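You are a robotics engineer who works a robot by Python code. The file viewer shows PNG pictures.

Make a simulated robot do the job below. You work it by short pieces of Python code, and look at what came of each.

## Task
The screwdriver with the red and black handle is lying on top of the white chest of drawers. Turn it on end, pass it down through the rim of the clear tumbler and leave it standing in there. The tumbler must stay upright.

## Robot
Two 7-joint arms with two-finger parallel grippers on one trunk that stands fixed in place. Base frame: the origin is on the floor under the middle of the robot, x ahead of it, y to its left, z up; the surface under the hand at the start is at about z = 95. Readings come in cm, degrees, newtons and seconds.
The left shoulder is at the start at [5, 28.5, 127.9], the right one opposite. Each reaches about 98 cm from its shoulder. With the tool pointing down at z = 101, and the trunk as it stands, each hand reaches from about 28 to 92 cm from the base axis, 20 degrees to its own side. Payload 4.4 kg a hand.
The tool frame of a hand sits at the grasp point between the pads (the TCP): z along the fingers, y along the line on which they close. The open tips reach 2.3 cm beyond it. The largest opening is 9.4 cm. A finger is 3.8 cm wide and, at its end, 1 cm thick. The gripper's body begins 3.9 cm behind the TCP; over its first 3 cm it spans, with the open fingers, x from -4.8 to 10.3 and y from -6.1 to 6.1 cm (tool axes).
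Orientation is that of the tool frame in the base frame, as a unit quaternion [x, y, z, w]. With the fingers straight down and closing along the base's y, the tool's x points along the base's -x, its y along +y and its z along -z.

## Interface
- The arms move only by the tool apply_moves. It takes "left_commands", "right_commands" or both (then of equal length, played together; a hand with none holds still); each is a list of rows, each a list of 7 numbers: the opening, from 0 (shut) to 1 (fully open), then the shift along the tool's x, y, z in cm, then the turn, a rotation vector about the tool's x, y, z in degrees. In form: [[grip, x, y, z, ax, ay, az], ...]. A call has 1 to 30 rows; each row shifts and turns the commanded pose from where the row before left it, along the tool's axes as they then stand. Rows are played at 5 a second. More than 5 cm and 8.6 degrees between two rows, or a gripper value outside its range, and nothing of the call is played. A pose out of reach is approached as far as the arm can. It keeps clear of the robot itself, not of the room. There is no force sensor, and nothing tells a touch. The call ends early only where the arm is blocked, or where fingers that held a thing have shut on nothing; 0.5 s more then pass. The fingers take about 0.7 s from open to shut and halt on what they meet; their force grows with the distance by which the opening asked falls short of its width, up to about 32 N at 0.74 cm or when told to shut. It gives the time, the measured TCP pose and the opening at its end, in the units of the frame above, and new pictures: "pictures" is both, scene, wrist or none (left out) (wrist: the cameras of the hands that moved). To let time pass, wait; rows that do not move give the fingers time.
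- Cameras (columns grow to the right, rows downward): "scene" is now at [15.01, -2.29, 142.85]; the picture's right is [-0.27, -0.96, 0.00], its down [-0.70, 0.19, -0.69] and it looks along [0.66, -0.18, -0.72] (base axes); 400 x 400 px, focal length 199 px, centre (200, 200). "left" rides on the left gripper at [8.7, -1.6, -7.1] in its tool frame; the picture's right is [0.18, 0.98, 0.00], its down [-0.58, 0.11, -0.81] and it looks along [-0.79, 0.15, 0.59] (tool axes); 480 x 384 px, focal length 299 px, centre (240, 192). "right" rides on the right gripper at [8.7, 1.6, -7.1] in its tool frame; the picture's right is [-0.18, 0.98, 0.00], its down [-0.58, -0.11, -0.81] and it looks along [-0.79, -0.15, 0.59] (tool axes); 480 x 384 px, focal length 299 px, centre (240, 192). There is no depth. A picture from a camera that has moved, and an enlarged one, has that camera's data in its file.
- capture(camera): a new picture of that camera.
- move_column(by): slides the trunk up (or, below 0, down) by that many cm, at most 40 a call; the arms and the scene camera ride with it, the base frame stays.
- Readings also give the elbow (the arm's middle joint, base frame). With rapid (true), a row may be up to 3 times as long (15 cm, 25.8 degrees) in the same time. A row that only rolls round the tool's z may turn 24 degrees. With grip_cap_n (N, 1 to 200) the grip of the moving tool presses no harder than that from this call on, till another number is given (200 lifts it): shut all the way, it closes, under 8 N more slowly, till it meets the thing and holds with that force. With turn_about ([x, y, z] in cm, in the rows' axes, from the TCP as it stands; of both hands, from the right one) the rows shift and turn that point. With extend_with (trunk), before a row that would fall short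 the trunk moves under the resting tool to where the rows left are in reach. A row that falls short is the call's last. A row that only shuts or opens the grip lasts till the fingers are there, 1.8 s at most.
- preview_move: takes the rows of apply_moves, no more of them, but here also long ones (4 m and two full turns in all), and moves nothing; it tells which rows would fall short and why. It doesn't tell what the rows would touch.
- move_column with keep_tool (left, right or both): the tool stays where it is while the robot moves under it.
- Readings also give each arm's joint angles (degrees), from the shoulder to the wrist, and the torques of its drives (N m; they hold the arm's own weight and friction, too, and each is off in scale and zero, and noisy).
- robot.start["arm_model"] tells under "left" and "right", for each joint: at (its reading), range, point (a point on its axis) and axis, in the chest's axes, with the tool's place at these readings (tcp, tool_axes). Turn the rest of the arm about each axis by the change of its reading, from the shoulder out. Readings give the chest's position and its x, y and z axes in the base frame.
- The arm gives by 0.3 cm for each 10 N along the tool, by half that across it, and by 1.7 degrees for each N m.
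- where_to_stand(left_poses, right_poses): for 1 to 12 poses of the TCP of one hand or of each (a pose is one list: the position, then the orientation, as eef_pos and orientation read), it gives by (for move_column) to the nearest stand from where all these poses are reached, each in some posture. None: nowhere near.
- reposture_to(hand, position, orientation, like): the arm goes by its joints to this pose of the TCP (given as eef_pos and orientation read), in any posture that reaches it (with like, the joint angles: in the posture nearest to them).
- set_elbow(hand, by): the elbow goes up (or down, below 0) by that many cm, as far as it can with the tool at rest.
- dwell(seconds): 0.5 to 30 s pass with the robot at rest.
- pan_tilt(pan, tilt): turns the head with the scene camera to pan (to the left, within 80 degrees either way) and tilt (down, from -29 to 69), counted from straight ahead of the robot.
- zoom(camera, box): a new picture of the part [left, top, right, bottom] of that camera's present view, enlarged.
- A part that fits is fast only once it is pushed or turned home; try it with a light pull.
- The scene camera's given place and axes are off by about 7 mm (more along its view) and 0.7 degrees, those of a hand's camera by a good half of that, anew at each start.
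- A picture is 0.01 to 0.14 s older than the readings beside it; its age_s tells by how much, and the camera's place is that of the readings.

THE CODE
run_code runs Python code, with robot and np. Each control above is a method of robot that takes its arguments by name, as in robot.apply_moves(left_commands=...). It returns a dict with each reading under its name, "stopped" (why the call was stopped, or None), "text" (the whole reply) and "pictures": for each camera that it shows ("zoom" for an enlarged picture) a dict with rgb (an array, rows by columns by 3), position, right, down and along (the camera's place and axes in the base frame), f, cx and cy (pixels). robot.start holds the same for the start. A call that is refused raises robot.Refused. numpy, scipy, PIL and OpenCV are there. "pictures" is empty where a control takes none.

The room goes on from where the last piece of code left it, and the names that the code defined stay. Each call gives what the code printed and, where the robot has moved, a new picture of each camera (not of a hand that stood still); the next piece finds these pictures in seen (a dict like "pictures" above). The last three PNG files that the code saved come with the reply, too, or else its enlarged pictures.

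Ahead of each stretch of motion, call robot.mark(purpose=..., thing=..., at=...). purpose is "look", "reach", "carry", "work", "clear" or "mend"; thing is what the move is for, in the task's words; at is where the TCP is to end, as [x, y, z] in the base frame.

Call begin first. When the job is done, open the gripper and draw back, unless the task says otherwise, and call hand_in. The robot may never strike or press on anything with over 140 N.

Request:
begin()

```text
The code runs in /workdir/runs/start0.
clock: 0.0
left_eef_pos: [48.34, 16.58, 128.65]
left_orientation: [0.0, 1.0, 0.001, 0.0]
left_gripper_width: 9.41
left_joint angles: [87.7, 35.9, -61.8, 114.0, 99.8, -115.2, 79.9]
left_joint torques: [23.57, 0.5, 11.24, -1.48, -0.14, 0.27, -0.07]
left_elbow: [39.99, 51.81, 127.35]
right_eef_pos: [61.77, -30.86, 126.72]
right_orientation: [0.0, 1.0, 0.0, -0.001]
right_gripper_width: 9.39
right_joint angles: [84.6, 44.2, -61.2, 94.1, -92.4, 115.2, -131.7]
right_joint torques: [25.73, 2.49, 11.05, 3.31, -0.02, 0.03, -0.14]
right_elbow: [36.32, -56.6, 125.65]
trunk travel left (down, up): [-35.9, 20.5]
chest position: [0.03, -0.02, 128.01]
chest axes: [[1.0, 0.0, 0.0], [0.0, 1.0, 0.0], [0.0, 0.0, 1.0]]
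head pan, tilt: [-15.5, 46.4]
at 0 s; pictures: scene, right, left
```

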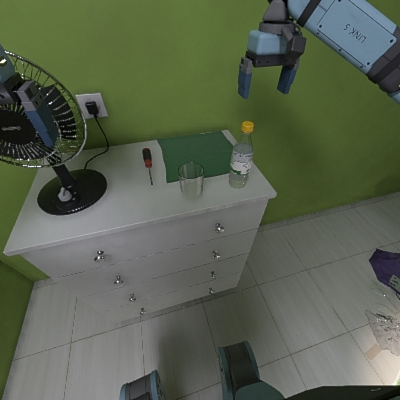

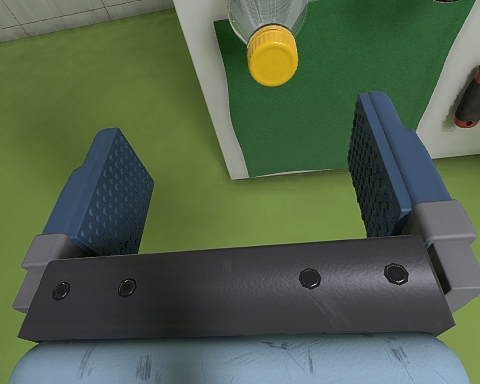

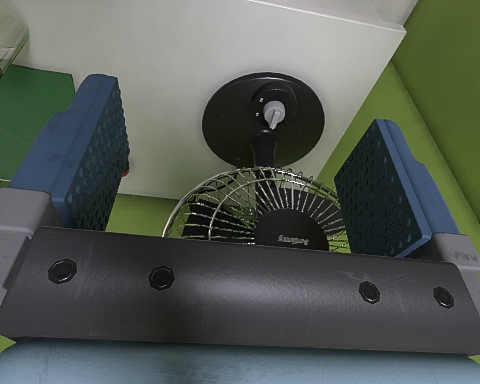

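```python
from PIL import Image
import json
print(robot.start.keys())
print(robot.start['arm_model'])
for k,p in robot.start['pictures'].items():
    print(k,{a:b for a,b in p.items() if a!='rgb'})
z1=robot.zoom(camera='scene',box=[120,110,280,270])['pictures']['zoom']
z2=robot.zoom(camera='scene',box=[120,135,187,202])['pictures']['zoom']
z3=robot.zoom(camera='scene',box=[157,145,224,212])['pictures']['zoom']
for i,z in enumerate([z1,z2,z3]):
    print({a:b for a,b in z.items() if a!='rgb'},z['rgb'].shape)
    Image.fromarray(z['rgb']).save(f'z{i}.png')
```

```text
dict_keys(['stopped', 'text', 'clock', 'left_eef_pos', 'left_orientation', 'left_gripper_width', 'left_joint angles', 'left_joint torques', 'left_elbow', 'right_eef_pos', 'right_orientation', 'right_gripper_width', 'right_joint angles', 'right_joint torques', 'right_elbow', 'trunk travel left (down, up)', 'chest position', 'chest axes', 'head pan, tilt', 'pictures', 'arm_model'])
{'left': {'at': [87.72, 35.91, -61.82, 114.02, 99.8, -115.17, 79.91], 'range': [[-66.0, 170.0], [-23.0, 147.0], [-147.0, 147.0], [2.0, 144.0], [-164.0, 164.0], [-115.0, 115.0], [-172.0, 172.0]], 'point': [[5.0, 20.94, 0.0], [5.0, 28.5, 0.0], [15.2, 35.89, -0.41], [40.06, 51.71, -0.45], [44.02, 40.8, 5.3], [48.36, 16.57, 16.87], [48.36, 16.56, 11.37]], 'axis': [[0.0, -1.0, 0.0], [0.0398, 0.0, 0.9992], [-0.8093, -0.5866, 0.0322], [0.2417, -0.3825, -0.8918], [-0.1596, 0.8908, -0.4254], [-0.9843, -0.1765, -0.0003], [-0.0003, 0.0001, 1.0]], 'slides': [False, False, False, False, False, False, False], 'tcp': [48.36, 16.56, 0.67], 'tool_axes': [[-1.0, -0.0012, -0.0003], [-0.0012, 1.0, -0.0001], [0.0003, -0.0001, -1.0]]}, 'right': {'at': [84.57, 44.24, -61.21, 94.11, -92.37, 115.16, -131.66], 'range': [[-66.0, 170.0], [-23.0, 147.0], [-147.0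, 147.0], [2.0, 144.0], [-164.0, 164.0], [-115.0, 115.0], [-172.0, 172.0]], 'point': [[5.0, -20.94, 0.0], [5.0, -28.5, 0.0], [13.99, -37.29, -0.85], [36.26, -56.54, -2.01], [45.48, -49.19, 3.36], [61.84, -30.79, 14.93], [61.84, -30.79, 9.43]], 'axis': [[0.0, -1.0, 0.0], [-0.0947, 0.0, -0.9955], [0.7132, -0.6976, -0.0678], [-0.2514, -0.345, 0.9043], [0.6015, 0.6763, 0.4253], [-0.7472, 0.6646, 0.0], [0.0, 0.0001, -1.0]], 'slides': [False, False, False, False, False, False, False], 'tcp': [61.84, -30.79, -1.27], 'tool_axes': [[-1.0, -0.0001, 0.0], [-0.0001, 1.0, 0.0001], [0.0, 0.0001, -1.0]]}}
scene {'position': array([ 15.01,  -2.29, 142.85]), 'right': array([-0.2666, -0.9638,  0.    ]), 'down': array([-0.698 ,  0.1931, -0.6895]), 'along': array([ 0.6646, -0.1838, -0.7243]), 'f': 199.1, 'cx': 200.0, 'cy': 200.0, 'age_s': 0.045}
right {'position': array([ 53.07, -29.19, 133.83]), 'right': array([ 0.1843,  0.9828, -0.0011]), 'down': array([ 0.5807, -0.108 ,  0.8069]), 'along': array([ 0.793 , -0.1493, -0.5907]), 'f': 298.9, 'cx': 240.0, 'cy': 192.0, 'age_s': 0.052}
left {'position': array([ 39.52,  14.93, 135.77]), 'right': array([-1.848e-01,  9.828e-01, -4.000e-04]), 'down': array([0.5813, 0.1096, 0.8063]), 'along': array([ 0.7924,  0.1488, -0.5915]), 'f': 298.9, 'cx': 240.0, 'cy': 192.0, 'age_s': 0.053}
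{'position': array([ 15.01,  -2.29, 142.85]), 'right': array([-0.2666, -0.9638,  0.    ]), 'down': array([-0.698 ,  0.1931, -0.6895]), 'along': array([ 0.6646, -0.1838, -0.7243]), 'f': 497.6, 'cx': 200.0, 'cy': 225.0, 'age_s': 0.045} (400, 400, 3)
{'position': array([ 15.01,  -2.29, 142.85]), 'right': array([-0.2666, -0.9638,  0.    ]), 'down': array([-0.698 ,  0.1931, -0.6895]), 'along': array([ 0.6646, -0.1838, -0.7243]), 'f': 1188.4, 'cx': 477.6, 'cy': 388.1, 'age_s': 0.045} (400, 400, 3)
{'position': array([ 15.01,  -2.29, 142.85]), 'right': array([-0.2666, -0.9638,  0.    ]), 'down': array([-0.698 ,  0.1931, -0.6895]), 'along': array([ 0.6646, -0.1838, -0.7243]), 'f': 1188.4, 'cx': 256.7, 'cy': 328.4, 'age_s': 0.045} (400, 400, 3)
at 0 s; pictures: z0.png, z1.png, z2.png
```

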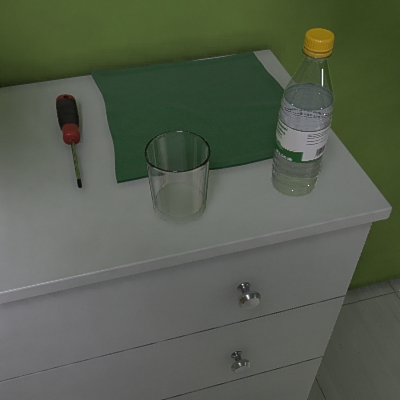

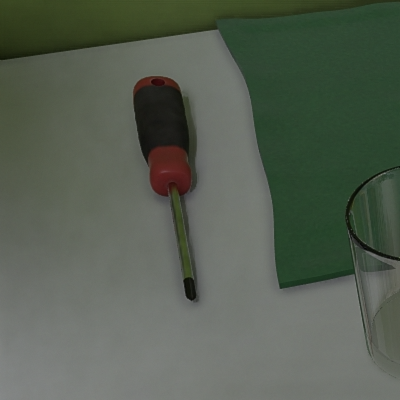

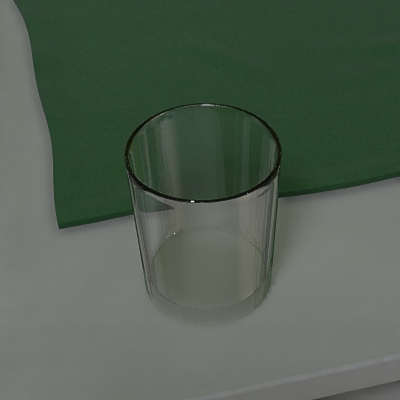

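```python
def ray(p,u,v):
    d=p['along']+p['right']*(u-p['cx'])/p['f']+p['down']*(v-p['cy'])/p['f']
    return np.array(p['position'],float),d/np.linalg.norm(d)
def onz(p,u,v,z):
    o,d=ray(p,u,v); return o+d*(z-o[2])/d[2]
def proj(p,X):
    d=np.array(X,float)-p['position']; a=d@p['along']
    return np.array([p['cx']+p['f']*(d@p['right'])/a,p['cy']+p['f']*(d@p['down'])/a])
def tri(*rs):
    A=np.zeros((3,3));b=np.zeros(3)
    for o,d in rs:
        M=np.eye(3)-np.outer(d,d);A+=M;b+=M@o
    X=np.linalg.solve(A,b)
    return X,[np.linalg.norm(np.cross(X-o,d)) for o,d in rs]
np.set_printoptions(precision=2,suppress=True)
S=robot.start['pictures']
print('butt',onz(z2,157,80,96.5),'neck',onz(z2,172,188,96.3),'tip',onz(z2,192,300,95.4))
print('tumbler base',onz(z3,208,270,95.5))
# table corner, cloth corners
print('cloth corner back right',tri(ray(z1,253,52),ray(S['right'],248,178)))
print('table corner back right',tri(ray(z1,270,50),ray(S['right'],231,180)))
print('cloth corner front left',tri(ray(z2,280,288),ray(S['left'],72,74)))
print('cap',tri(ray(z1,319,35),ray(S['right'],273,62)))
for n in ['left','right']:
    Image.fromarray(S[n]['rgb']).resize((1200,960),Image.LANCZOS).save(n+'.png')
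z4=robot.zoom(camera='scene',box=[0,40,230,270])['pictures']['zoom']
Image.fromarray(z4['rgb']).resize((1000,1000),Image.LANCZOS).save('z4.png')
```

```text
butt [92.96 -0.07 96.5 ] neck [80.12  0.12 96.3 ] tip [70.02  0.07 95.4 ]
tumbler base [ 63.69 -12.84  95.5 ]
cloth corner back right (array([ 99.01, -36.16,  96.46]), [np.float64(0.08878782160308023), np.float64(0.0887878216030762)])
table corner back right (array([ 99.06, -39.65,  96.39]), [np.float64(0.06024008417322435), np.float64(0.06024008417322119)])
cloth corner front left (array([69.2 , -4.99, 95.59]), [np.float64(0.21432185235471188), np.float64(0.21432185235470602)])
cap (array([ 62.76, -29.11, 117.5 ]), [np.float64(0.04204252403897701), np.float64(0.0420425240389748)])
at 0 s; pictures: left.png, right.png, z4.png
```

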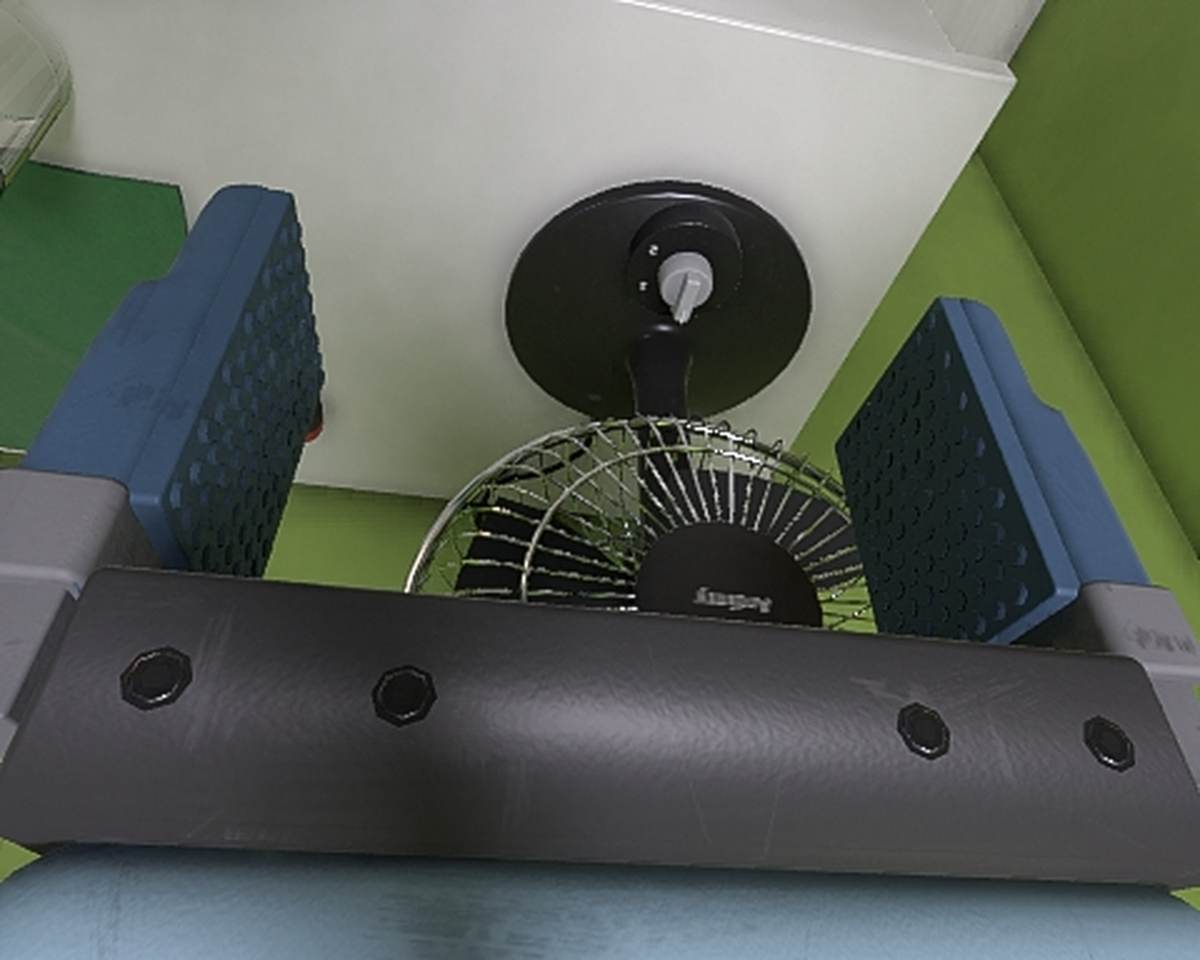

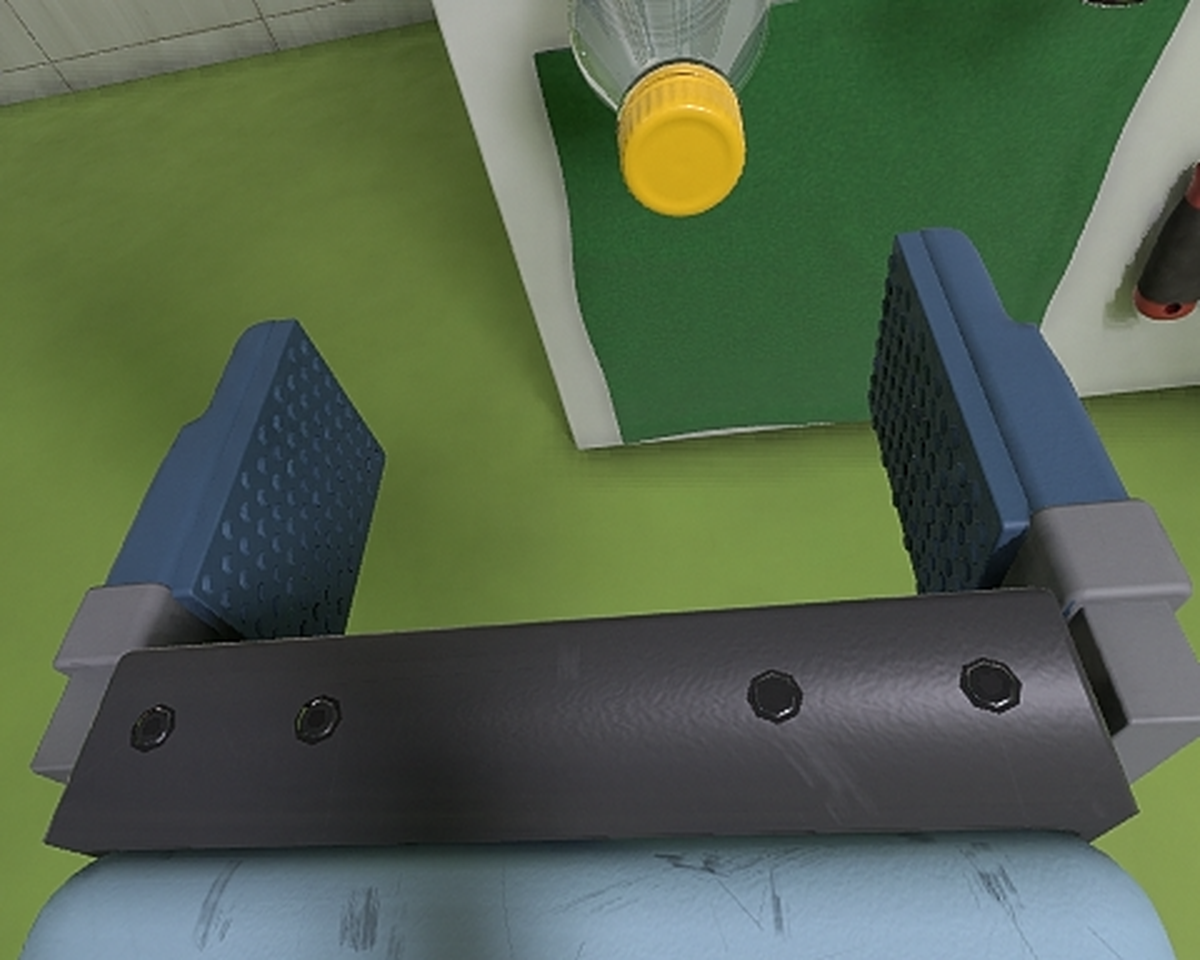

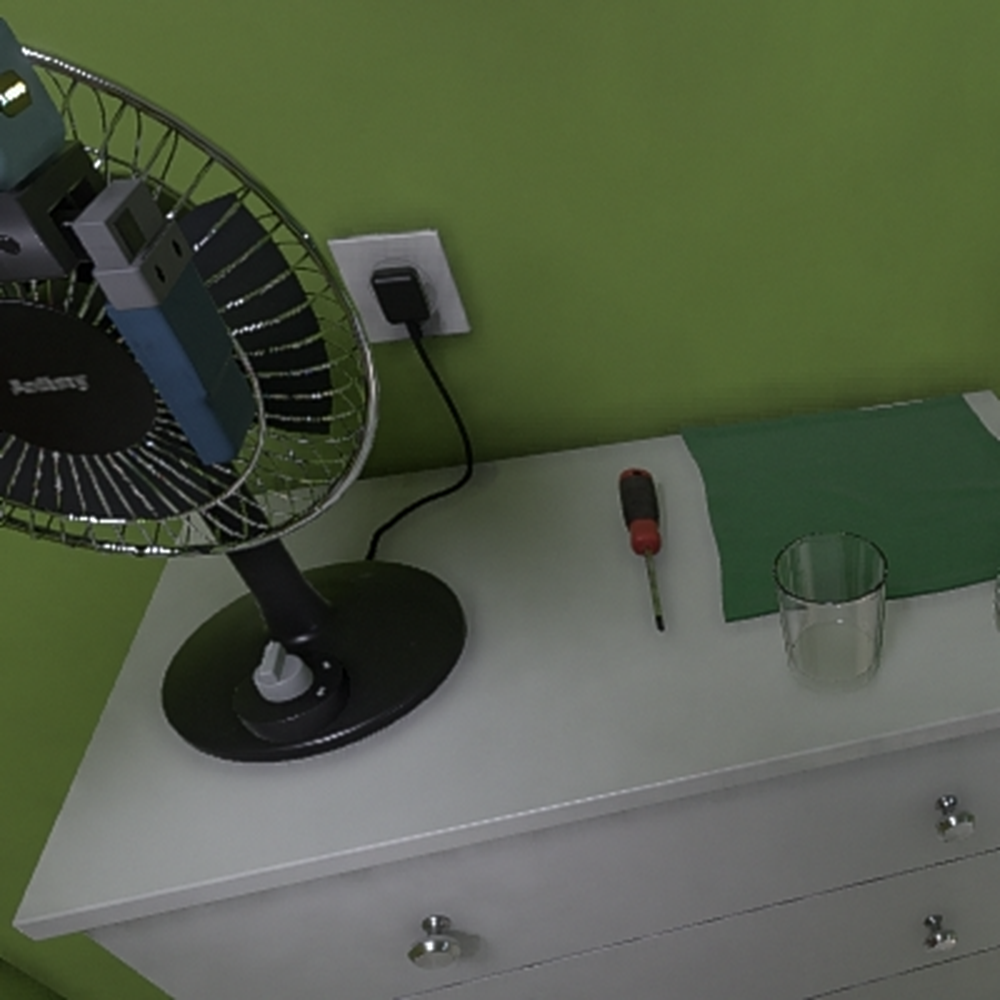

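```python
def big(z,name,s=3,gain=1.6):
    a=np.clip(z['rgb'].astype(float)*gain,0,255).astype(np.uint8)
    Image.fromarray(a).resize((a.shape[1]*s,a.shape[0]*s),Image.BICUBIC).save(name)
big(z2,'a.png');big(z3,'b.png')
zr=robot.zoom(camera='right',box=[320,0,480,136])['pictures']['zoom']
big(zr,'c.png',2,1.2)
print({a:b for a,b in zr.items() if a!='rgb'},zr['rgb'].shape)
from scipy.spatial.transform import Rotation as Rot
R0=Rot.from_quat(robot.start['right_orientation']);P0=np.array(robot.start['right_eef_pos'])
def ontool(p,u,v,y,R,P):
    o,d=ray(p,u,v);o=R.inv().apply(o-P);d=R.inv().apply(d);return o+d*(y-o[1])/d[1]
for uv in [(297,320),(385,455),(215,615),(345,635)]:
    print(ontool(S['right'],uv[0]/2.5,uv[1]/2.5,-4.7,R0,P0))
for uv in [(895,237),(868,400),(1003,530),(920,595)]:
    print(ontool(S['right'],uv[0]/2.5,uv[1]/2.5,4.7,R0,P0))
```

```text
{'position': array([ 53.07, -29.19, 133.83]), 'right': array([ 0.18,  0.98, -0.  ]), 'down': array([ 0.58, -0.11,  0.81]), 'along': array([ 0.79, -0.15, -0.59]), 'f': 844.1, 'cx': -197.6, 'cy': 542.1, 'age_s': 0.052} (384, 480, 3)
[ 1.49 -4.7   2.16]
[-2.02 -4.7   2.06]
[ 1.13 -4.7  -2.92]
[-1.98 -4.7  -1.8 ]
[1.2  4.7  2.34]
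[-2.55  4.7   2.44]
[ 1.15  4.7  -2.75]
[-2.72  4.7  -1.57]
at 0 s; pictures: a.png, b.png, c.png
```

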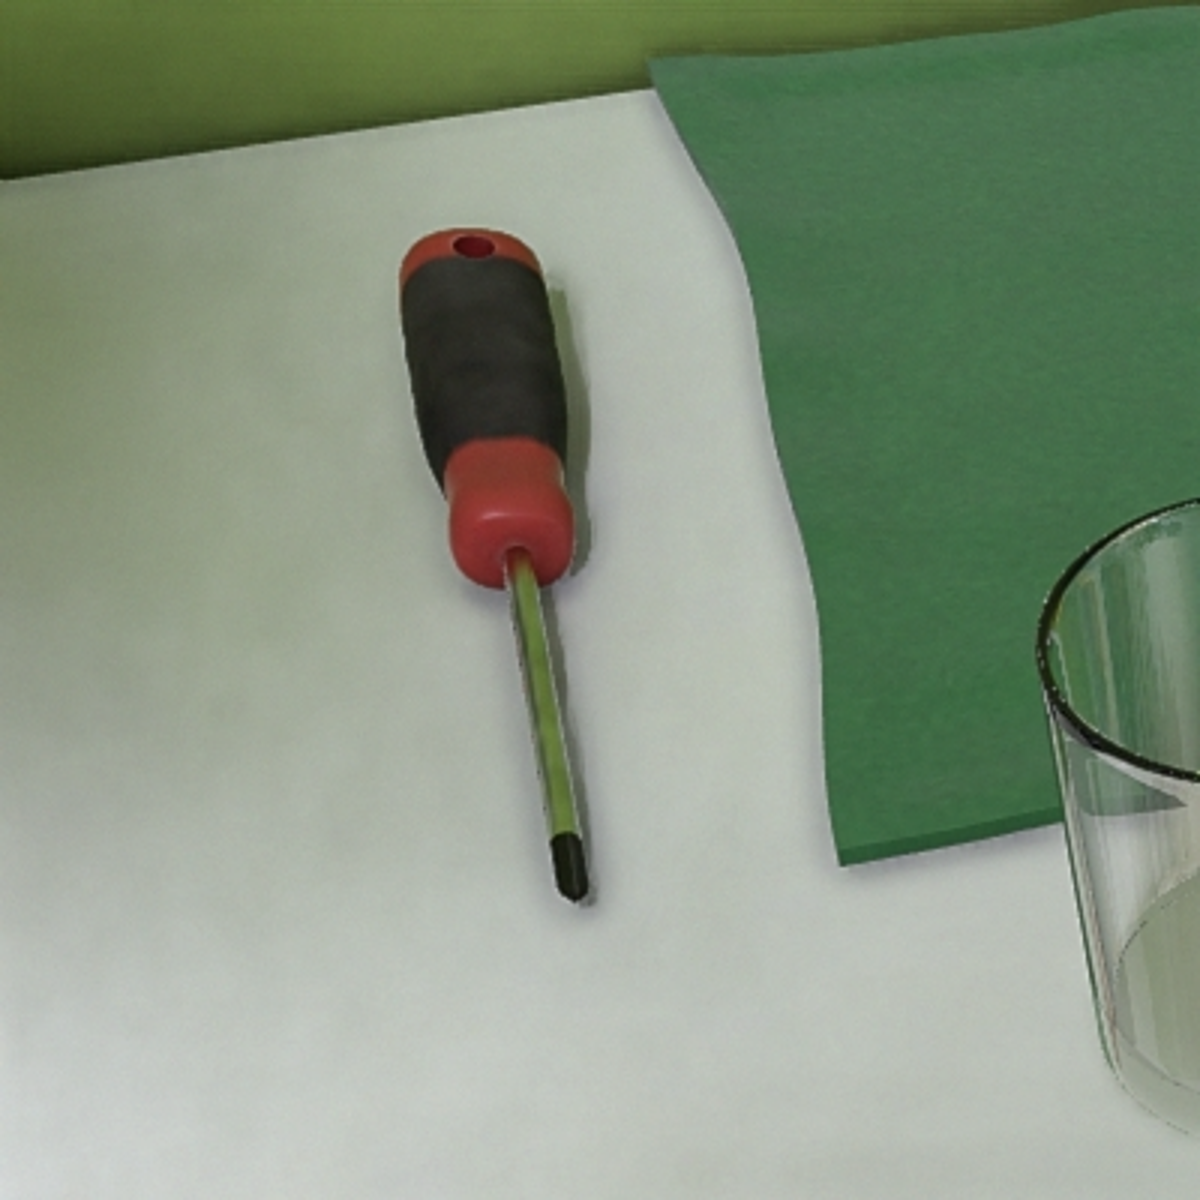

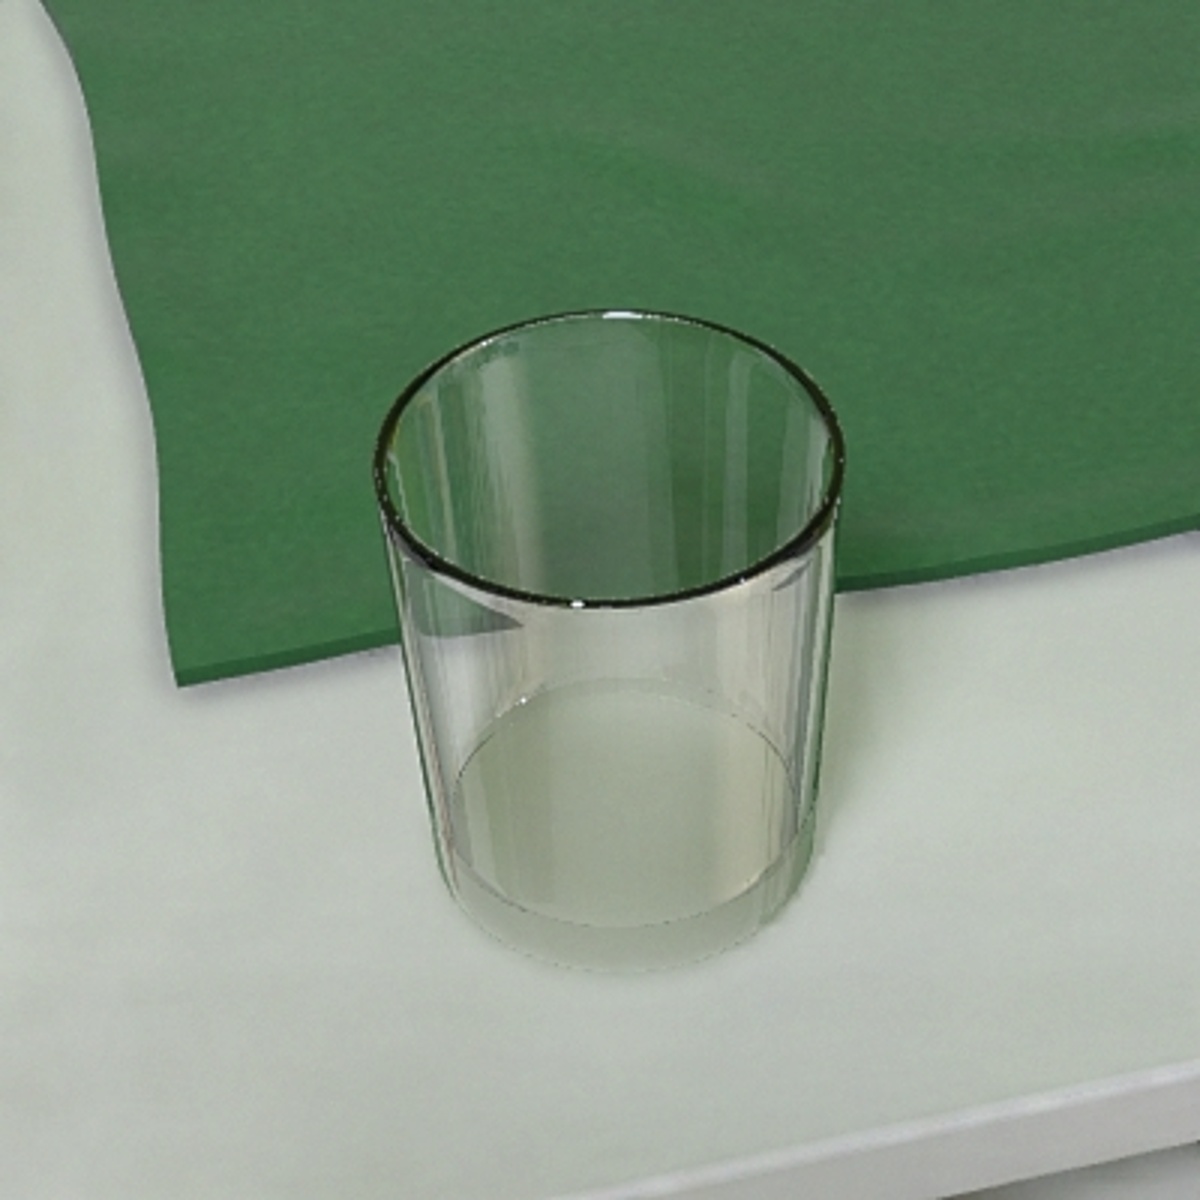

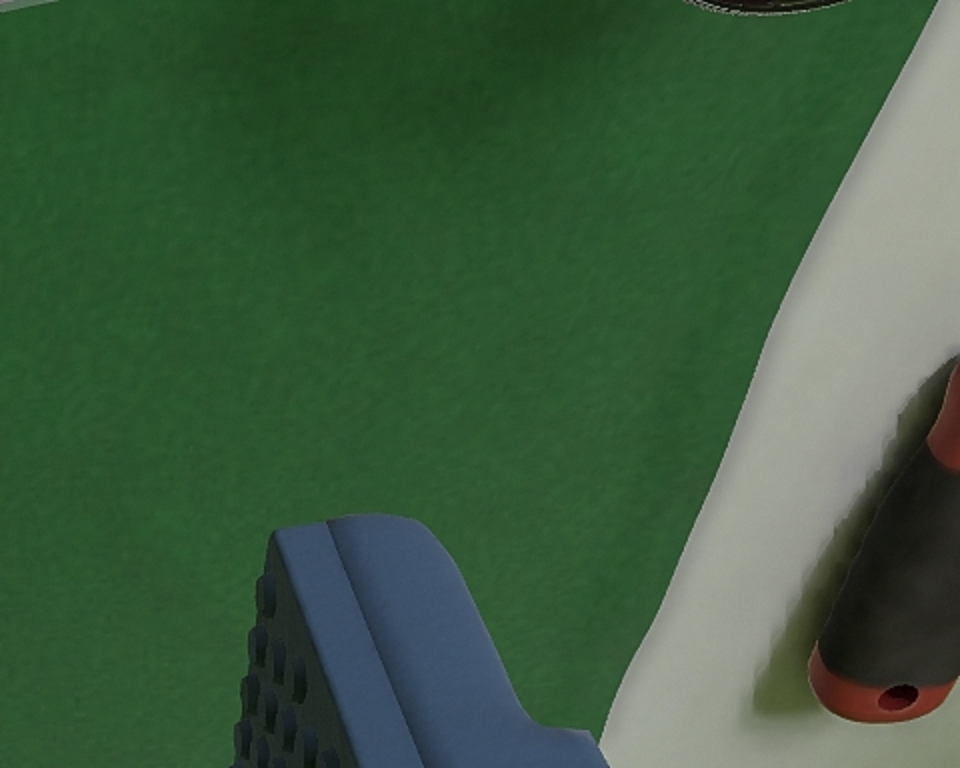

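```python
from scipy.optimize import least_squares
def fitc(pts):
    pts=np.array(pts)[:,:2]
    r=least_squares(lambda q:np.linalg.norm(pts-q[:2],axis=1)-q[2],[*pts.mean(0),4]);return r.x,np.abs(r.fun).max()
rim=[(374,470),(845,455),(620,309),(590,609),(470,343),(750,340),(745,586),(440,572),(400,397),(822,395),(820,533)]
flo=[(452,810),(798,795),(620,678),(620,927),(525,700),(735,705),(520,905),(740,892)]
bas=[(630,973),(540,957),(720,955),(470,915),(790,893)]
for z in [103,104,105,106]: print('rim',z,fitc([onz(z3,u/3,v/3,z) for u,v in rim]))
for z in [96,96.5,97]: print('floor',z,fitc([onz(z3,u/3,v/3,z) for u,v in flo]))
for z in [95,95.5]: print('base',z,fitc([onz(z3,u/3,v/3,z) for u,v in bas]))
print('hole',tri(ray(z2,474/3,245/3),ray(zr,449,348.5)))
for z in [103,104,105,106]: print(z,onz(zr,382,7,z))
for uv,z in [((474,245),98.3),((500,438),98.0),((518,555),96.5),((575,900),95.6)]:
    print(onz(z2,uv[0]/3,uv[1]/3,z))
print('front edge',onz(z1,0,293,95.3),onz(z1,390,207,95.3))
print('table corner FL',tri(ray(z4,15/2.5,922/2.5),ray(S['left'],1015/2.5,80/2.5)))
print('fan knob',tri(ray(z4,272/2.5,655/2.5),ray(S['left'],686/2.5,300/2.5)))
print('fan logo',tri(ray(z4,48/2.5,385/2.5),ray(S['left'],733/2.5,600/2.5)))
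for x in [72,76,80]:
    o,d=ray(z4,378/2.5,400/2.5);print(o+d*(x-o[0])/d[0])
    o,d=ray(z4,310/2.5,240/2.5);print(o+d*(x-o[0])/d[0])
```

```text
rim 103 (array([ 65.02, -13.14,   4.3 ]), np.float64(0.1304766721361501))
rim 104 (array([ 63.77, -12.86,   4.19]), np.float64(0.1272024770290372))
rim 105 (array([ 62.51, -12.59,   4.08]), np.float64(0.12392828203321749))
rim 106 (array([ 61.26, -12.32,   3.97]), np.float64(0.12065408698644964))
floor 96 (array([ 63.51, -12.8 ,   3.39]), np.float64(0.11957628187780012))
floor 96.5 (array([ 62.99, -12.69,   3.36]), np.float64(0.11830012089391673))
floor 97 (array([ 62.47, -12.58,   3.32]), np.float64(0.11702395992447201))
base 95 (array([ 63.27, -12.76,   3.45]), np.float64(0.055279189682837515))
base 95.5 (array([ 62.77, -12.65,   3.41]), np.float64(0.05470155967060686))
hole (array([90.01, -0.21, 98.07]), [np.float64(0.044427549714943934), np.float64(0.04442754971492931)])
103 [ 68.48 -12.59 103.  ]
104 [ 67.98 -13.13 104.  ]
105 [ 67.48 -13.66 105.  ]
106 [ 66.98 -14.2  106.  ]
[89.7 -0.2 98.3]
[82.35 -0.06 98.  ]
[80.15  0.04 96.5 ]
[69.79  0.08 95.6 ]
front edge [54.3  11.07 95.3 ] [ 54.99 -40.28  95.3 ]
table corner FL (array([54.44, 40.54, 95.1 ]), [np.float64(0.33441498178308376), np.float64(0.3344149817830758)])
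fan knob (array([ 65.62,  24.75, 103.19]), [np.float64(0.08118132646905814), np.float64(0.08118132646904369)])
fan logo (array([ 60.33,  23.32, 124.42]), [np.float64(0.076058669330814), np.float64(0.07605866933084064)])
[ 72.    13.79 116.44]
[ 72.    13.68 125.76]
[ 76.    14.92 114.59]
[ 76.    14.8  124.56]
[ 80.    16.05 112.73]
[ 80.    15.92 123.36]
at 0 s; pictures: none, as the robot has not moved
```

```python
from scipy.spatial.transform import Slerp
from scipy.interpolate import CubicSpline
last=robot.start
def pose(r=None):
    r=r or last
    return np.array(r['right_eef_pos'],float),Rot.from_quat(r['right_orientation'])
def rows_from(P,R,path):
    rows=[]
    for g,p,r in path:
        rows.append([float(g),*map(float,R.inv().apply(np.array(p)-P)),*map(float,(R.inv()*r).as_rotvec(degrees=True))]);P,R=np.array(p),r
    return rows
Ry=lambda a:Rot.from_euler('y',a,degrees=True)
Rz=lambda a:Rot.from_euler('z',a,degrees=True)
Rdown=Rot.from_quat([0,1,0,0])
t=15
Rg=Ry(-t)*Rdown
print(Rg.as_matrix())
Pg=np.array([77.3,0,98.2])
Ppre=Pg-9*Rg.apply([0,0,1])
Rf=Rz(-150)*Ry(90)*Rg
print(Rf.as_matrix())
sl=Slerp([0,1],Rot.concatenate([Rg,Rf]))
path=[(.5,[69,-10,123],Ry(-8)*Rdown),(.5,Ppre,Rg),(.5,Pg,Rg),(0,Pg+[-2,0,12],Rg),(0,[69,-4,120],sl(.5)),(0,[62,-13.5,122],Rf),(0,[62,-13.5,110],Rf)]
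r=robot.preview_move(right_commands=rows_from(*pose(),path));print(r['text']);print(r.keys())
AM=robot.start['arm_model']['right']
def fk(q,chest=np.array([0,0,128.])):
    pts=np.array(AM['point']+[AM['tcp']],float);ax=np.array(AM['axis'],float);T=np.array(AM['tool_axes']).T
    for i in range(7):
        Q=Rot.from_rotvec(ax[i]/np.linalg.norm(ax[i])*np.radians(q[i]-AM['at'][i]))
        pts[i+1:]=pts[i]+Q.apply(pts[i+1:]-pts[i]);
        if i<6: ax[i+1:]=Q.apply(ax[i+1:])
        T=Q.as_matrix()@T
    return pts+chest,Rot.from_matrix(T)
def ik(P,R,q0):
    lo,hi=np.array(AM['range']).T
    def f(q):
        p,r=fk(q);return np.r_[p[-1]-P,(r*R.inv()).as_rotvec()*30,(q-q0)*0.003]
    return least_squares(f,np.clip(q0,lo+.1,hi-.1),bounds=(lo,hi)).x
q=np.array(AM['at'])
for g,p,r in path:
    q=ik(np.array(p),r,q);pts,_=fk(q);print(q,'elbow',pts[3],'wrist',pts[5])
```

```text
[[-0.97  0.    0.26]
 [ 0.    1.    0.  ]
 [-0.26  0.   -0.97]]
[[ 0.22  0.5   0.84]
 [ 0.13 -0.87  0.48]
 [ 0.97 -0.   -0.26]]
every row is in reach
dict_keys(['stopped', 'text', 'every row is in reach', 'pictures'])
[  86.04   19.89  -68.13   80.01 -104.63  105.1  -124.01] elbow [ 45.07 -41.04 125.96] wrist [ 66.74 -10.   139.04]
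[  78.01    6.66  -76.93   63.35 -118.12   86.1  -125.46] elbow [ 46.11 -31.43 119.72] wrist [ 70.78   0.   122.54]
[  73.25    3.07  -79.29   53.   -120.64   77.74 -129.75] elbow [ 45.36 -28.79 116.24] wrist [ 73.11   0.   113.85]
[  80.36    6.39  -75.88   62.97 -116.72   88.22 -126.07] elbow [ 46.44 -31.25 121.45] wrist [ 71.11   0.   125.85]
[  63.38   19.    -46.     91.36 -114.53   76.93  -60.02] elbow [ 41.54 -40.81 111.24] wrist [ 63.27 -13.92 131.46]
[  30.34    1.64  -12.09  120.71 -157.67   74.65   -3.97] elbow [ 27.89 -29.28  92.75] wrist [ 48.45 -21.33 126.19]
[  17.16    3.83  -13.35  117.23 -156.98   58.64   -9.72] elbow [ 19.22 -30.84  88.51] wrist [ 48.45 -21.32 114.19]
at 0 s; pictures: scene
```

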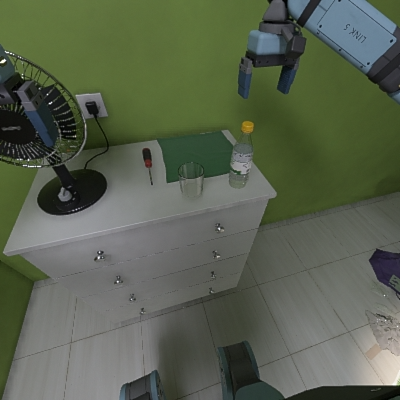

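```python
def ease(n):
    u=np.arange(1,n+1)/n; return 0.25*u+0.75*(3*u**2-2*u**3)
def curve(pts,s):
    pts=np.array(pts,float);d=np.r_[0,np.cumsum(np.linalg.norm(np.diff(pts,axis=0),axis=1))]
    return CubicSpline(d/d[-1],pts,bc_type='natural')(s)
def go(path,**kw):
    global last
    rows=rows_from(*pose(),path)
    a=np.array(rows);print('max step',np.linalg.norm(a[:,1:4],axis=1).max(),np.linalg.norm(a[:,4:],axis=1).max())
    last=robot.apply_moves(right_commands=rows,**kw)
    print('stopped',last['stopped'])
    for k in ['clock','right_eef_pos','right_orientation','right_gripper_width','right_joint angles','right_joint torques','right_elbow','chest position']: print(k,last.get(k))
    return last
P,R=pose()
Ppre=Pg-7*Rg.apply([0,0,1])
s=ease(15)
ps=curve([P,[67.5,-13,123.5],[73.3,-1.8,112.5],Ppre],s)
sl0=Slerp([0,1],Rot.concatenate([R,Rg]))
path=[(1-0.5*si,p,sl0(min(si,1))) for si,p in zip(s,ps)]
print(ps)
robot.mark(purpose='reach',thing='screwdriver with the red and black handle',at=Pg.tolist())
go(path);
```

```text
[[ 62.09 -29.74 126.66]
 [ 62.63 -27.89 126.54]
 [ 63.35 -25.42 126.35]
 [ 64.24 -22.47 126.03]
 [ 65.29 -19.19 125.48]
 [ 66.48 -15.73 124.56]
 [ 67.8  -12.25 123.14]
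 [ 69.23  -8.93 121.15]
 [ 70.65  -6.01 118.69]
 [ 71.97  -3.68 115.92]
 [ 73.11  -2.04 113.05]
 [ 74.01  -1.06 110.3 ]
 [ 74.7   -0.51 107.9 ]
 [ 75.19  -0.18 106.07]
 [ 75.49   0.   104.96]]
max step 4.124432744407474 1.383824823684791
stopped None
clock 3.5
right_eef_pos [75.58, 0.11, 104.93]
right_orientation [0.0, 0.992, 0.002, 0.13]
right_gripper_width 4.78
right_joint angles [83.6, 6.7, -89.8, 61.2, -107.7, 77.9, -123.7]
right_joint torques [33.06, -0.68, 9.04, 3.99, -0.2, -0.24, -0.1]
right_elbow [46.55, -31.44, 123.46]
chest position [0.03, -0.03, 127.96]
at 4 s; pictures: scene, right
```

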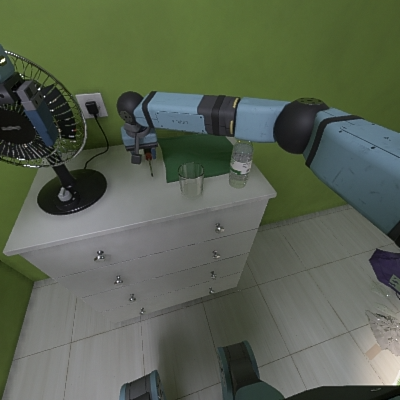

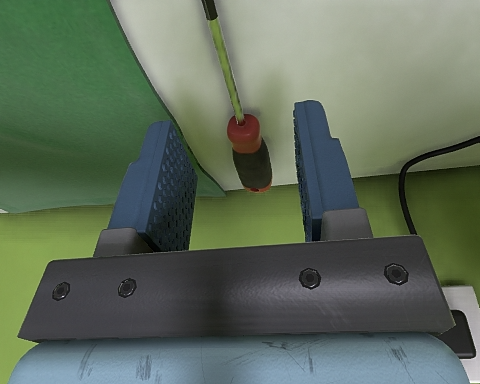

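```python
H1=seen['right']
za=robot.zoom(camera='right',box=[110,0,360,200])['pictures']['zoom']
zb=robot.zoom(camera='scene',box=[110,120,190,200])['pictures']['zoom']
big(za,'a.png',3,1.2);big(zb,'b.png',3,1.6)
print({a:b for a,b in za.items() if a!='rgb'})
```

```text
{'position': array([ 65.26,   1.64, 109.64]), 'right': array([0.18, 0.98, 0.05]), 'down': array([ 0.35, -0.11,  0.93]), 'along': array([ 0.92, -0.15, -0.37]), 'f': 574.0, 'cx': 249.6, 'cy': 368.6, 'age_s': 0.032}
at 4 s; pictures: a.png, b.png
```

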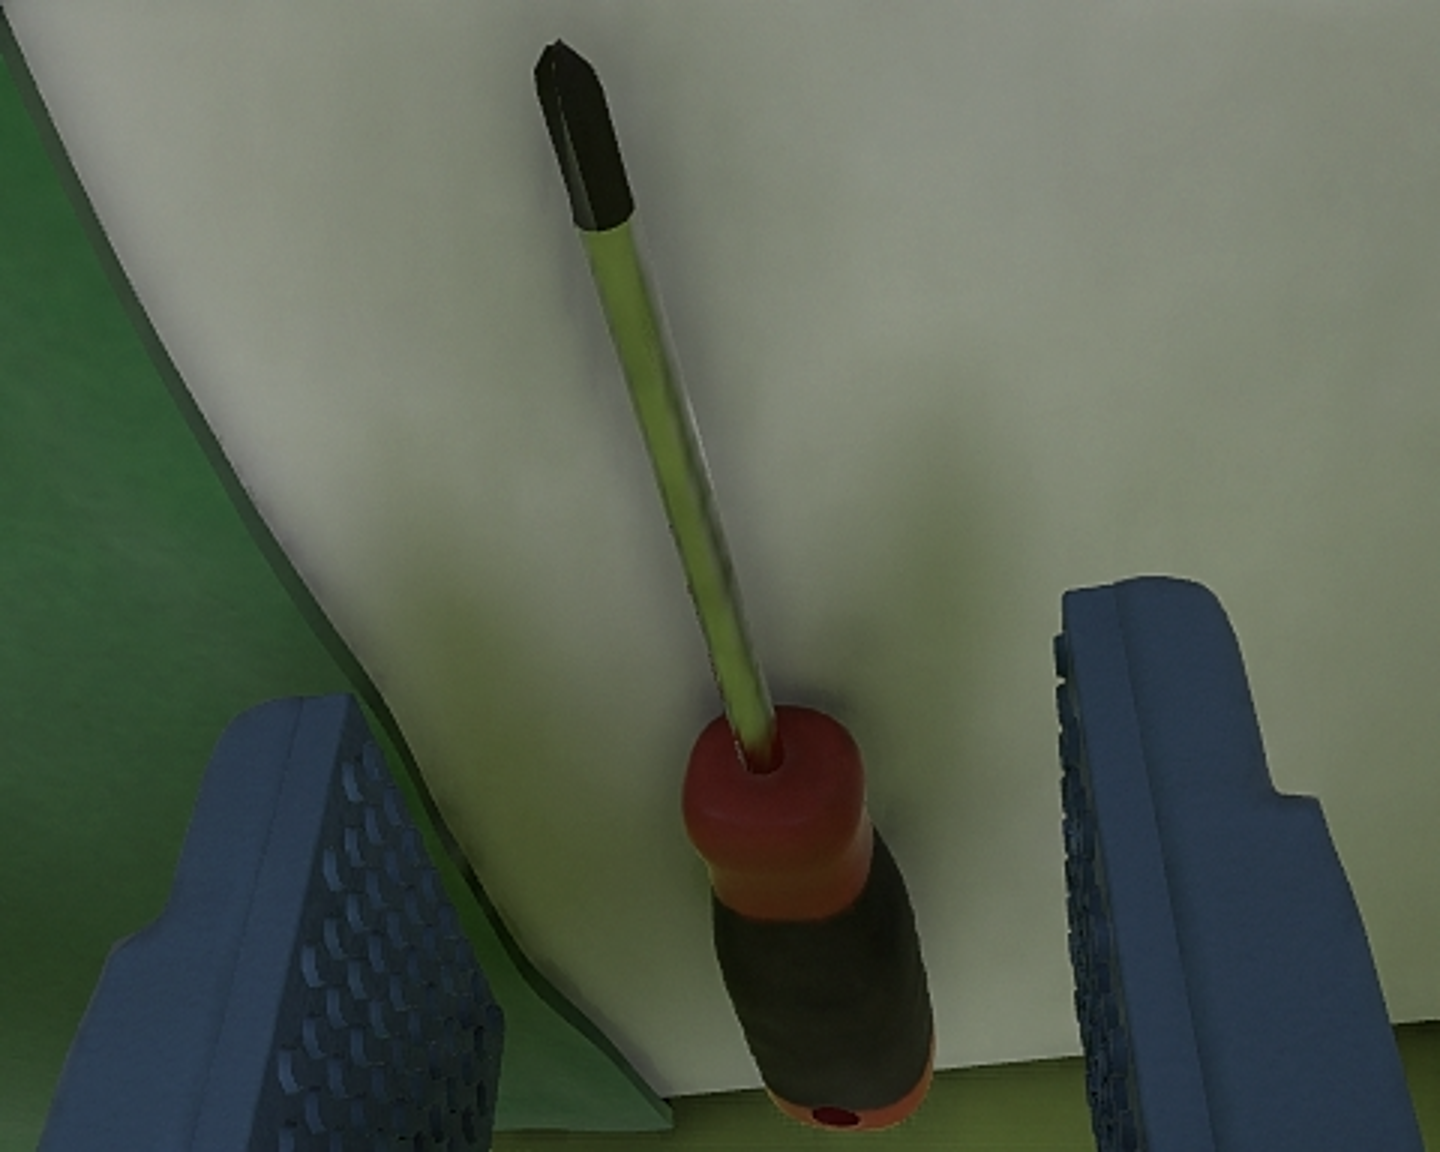

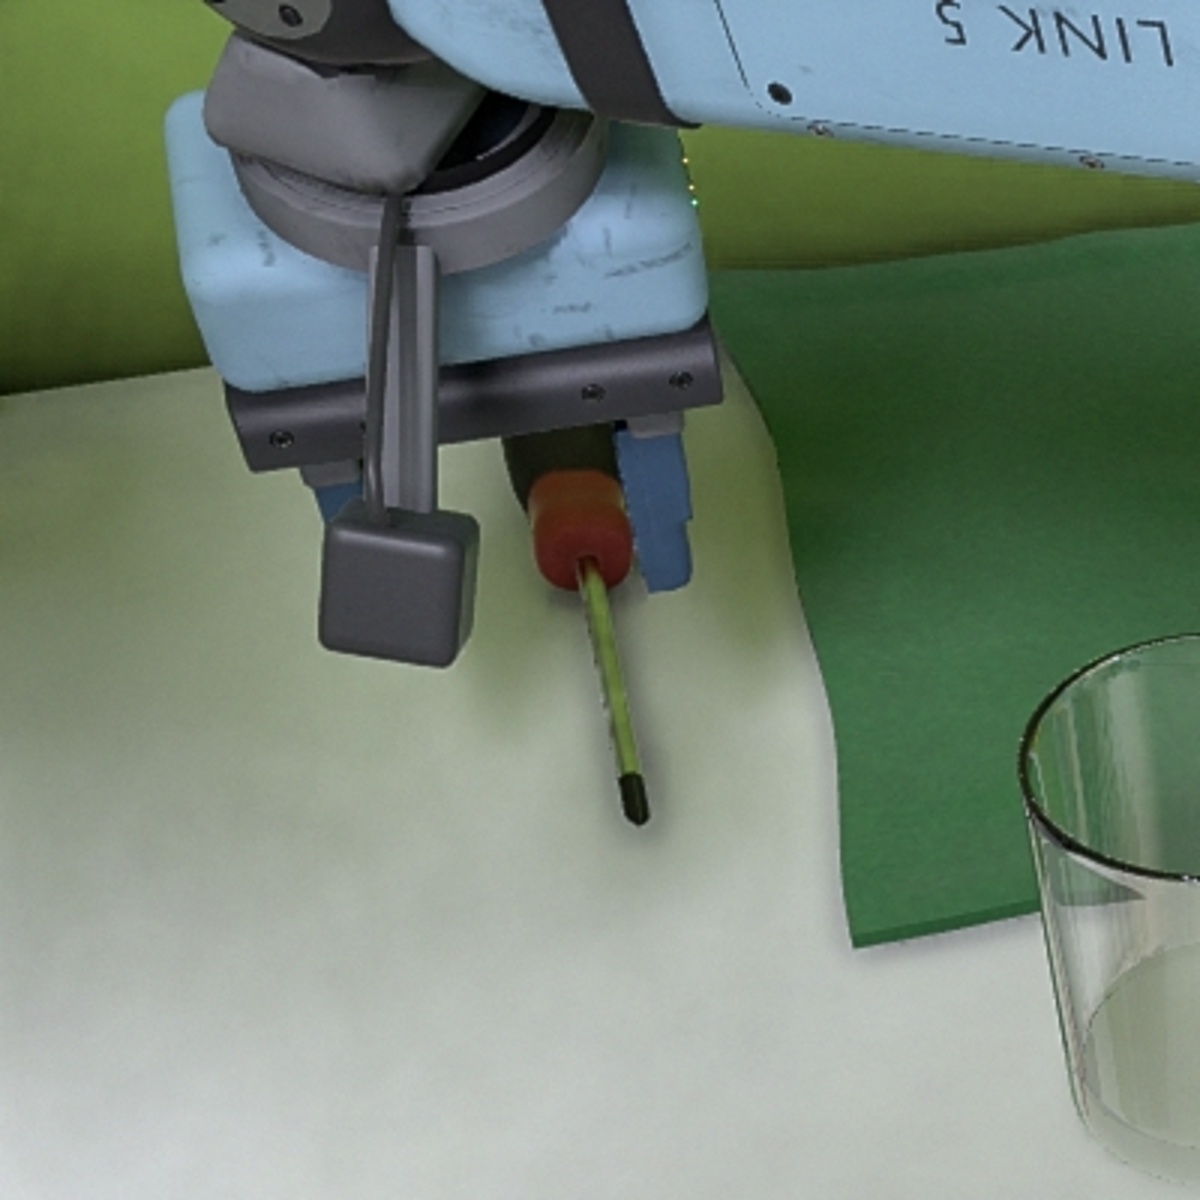

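```python
for n,a,b in [('tip',(558,40),(640,825)),('black end',(604,225),(630,775)),('collar',(761,755),(587,566)),('red/black top',(790,920),(575,470))]:
    print(n,tri(ray(za,a[0]/3,a[1]/3),ray(zb,b[0]/3,b[1]/3)))
print('cloth back-left',tri(ray(za,673/3,1128/3),ray(z2,650/3,60/3)))
print('hole',onz(za,835/3,1116/3,98.1))
P,R=pose()
print('finger corner by scene',ontool(zb,650/3,591/3,-2.45,R,P),'expected px',proj(zb,P+R.apply([1.9,-2.45,2.3]))*3)
X,e=tri(ray(za,352/3,694/3),ray(zb,650/3,591/3));print('finger corner tri',R.inv().apply(X-P),e)
print('hand', ontool(za,352/3,694/3,-2.45,R,P),ontool(za,1063/3,593/3,2.45,R,P))
for c in [[1.9,-2.45,2.3],[1.9,2.45,2.3],[-1.9,-2.45,2.3]]: print(proj(za,P+R.apply(c))*3)
zb2=robot.zoom(camera='scene',box=[110,120,190,200]);print(zb2['text']);zb2=zb2['pictures']['zoom']
za2=robot.zoom(camera='right',box=[110,0,360,200])['pictures']['zoom']
z1b=robot.zoom(camera='scene',box=[120,110,280,270])['pictures']['zoom']
Image.fromarray(np.hstack([z1['rgb'],z1b['rgb']])).resize((1600,800),Image.BICUBIC).save('a.png')
Image.fromarray(np.hstack([za['rgb'],za2['rgb']])).save('b.png')
```

```text
tip (array([74.84, -0.88, 96.13]), [np.float64(0.16756759473343555), np.float64(0.1675675947334385)])
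black end (array([76.18, -0.86, 96.69]), [np.float64(0.1702711186940595), np.float64(0.17027111869405417)])
collar (array([81.85, -0.65, 98.85]), [np.float64(0.08199421726838312), np.float64(0.08199421726838985)])
red/black top (array([86.14, -0.88, 98.85]), [np.float64(0.2250772723138772), np.float64(0.22507727231387417)])
cloth back-left (array([99.91, -5.39, 96.38]), [np.float64(0.335054846361807), np.float64(0.33505484636181937)])
hole [95.1  -1.52 98.1 ]
finger corner by scene [-2020.74    -2.45  2311.63] expected px [665.75 616.94]
finger corner tri [ 2.16 -2.2   1.14] [np.float64(0.06556887041952852), np.float64(0.06556887041953063)]
hand [ 1.76 -2.45  1.76] [-0.64  2.45  4.76]
[355.4  625.11]
[1088.64  510.4 ]
[518.04 983.24]
5.00 times; it has an f, cx and cy of its own
at 4 s; pictures: a.png, b.png
```

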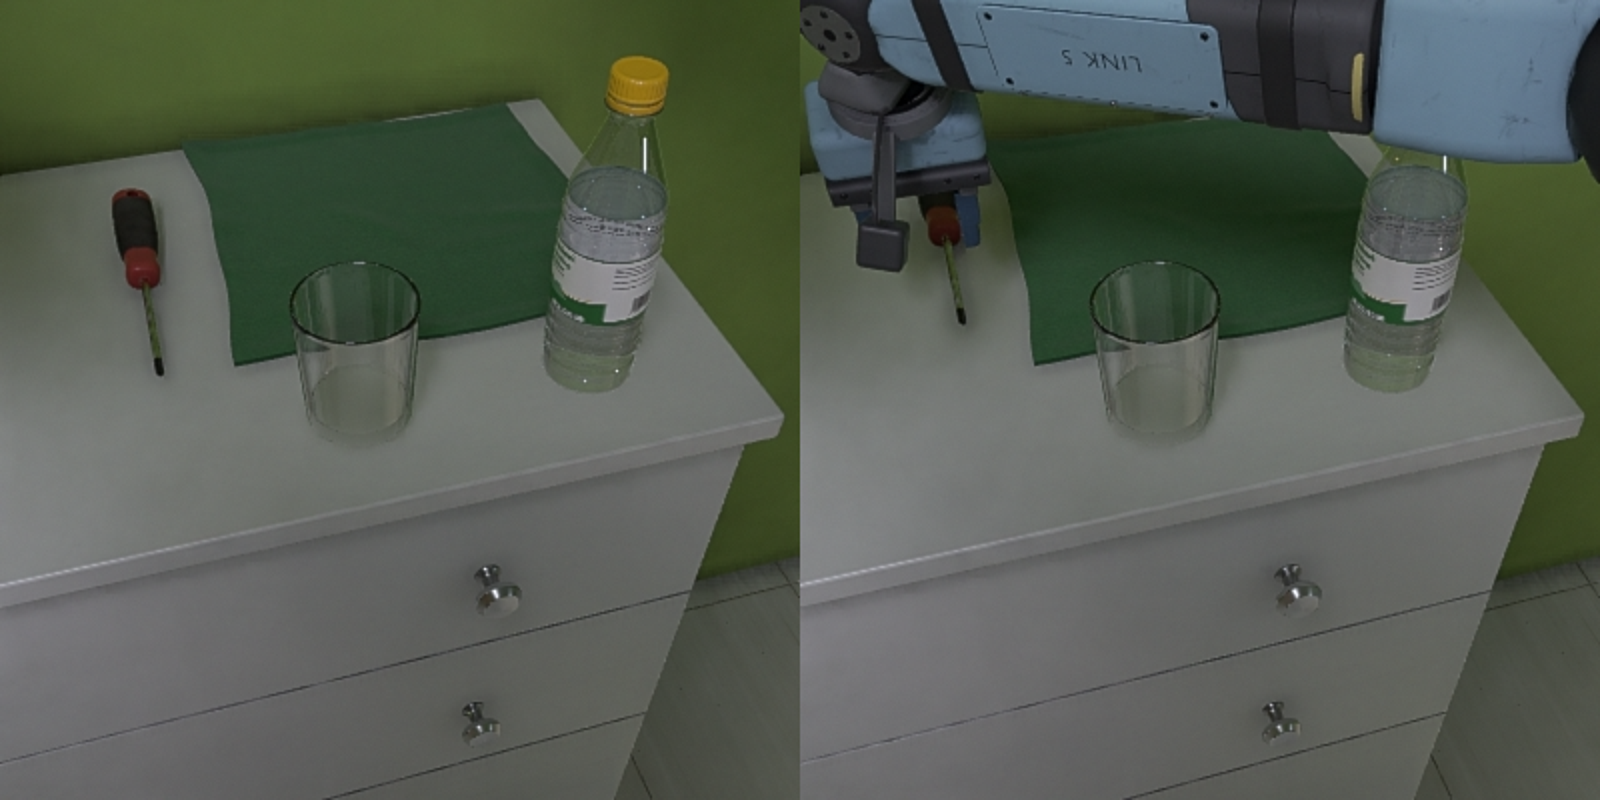

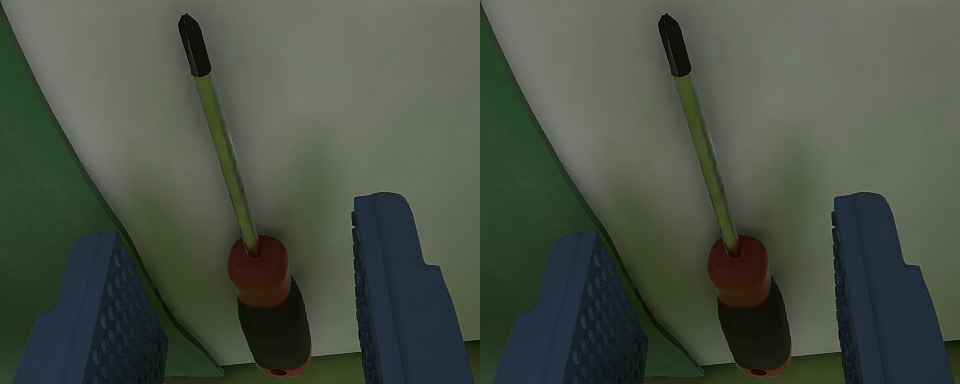

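```python
zc=robot.zoom(camera='scene',box=[60,80,140,160])['pictures']['zoom']
big(zc,'a.png',3,1.6)
big(H1,'b.png',3,1.1)
big(z1,'c.png',3,1.6)
```

```text
at 4 s; pictures: a.png, b.png, c.png
```

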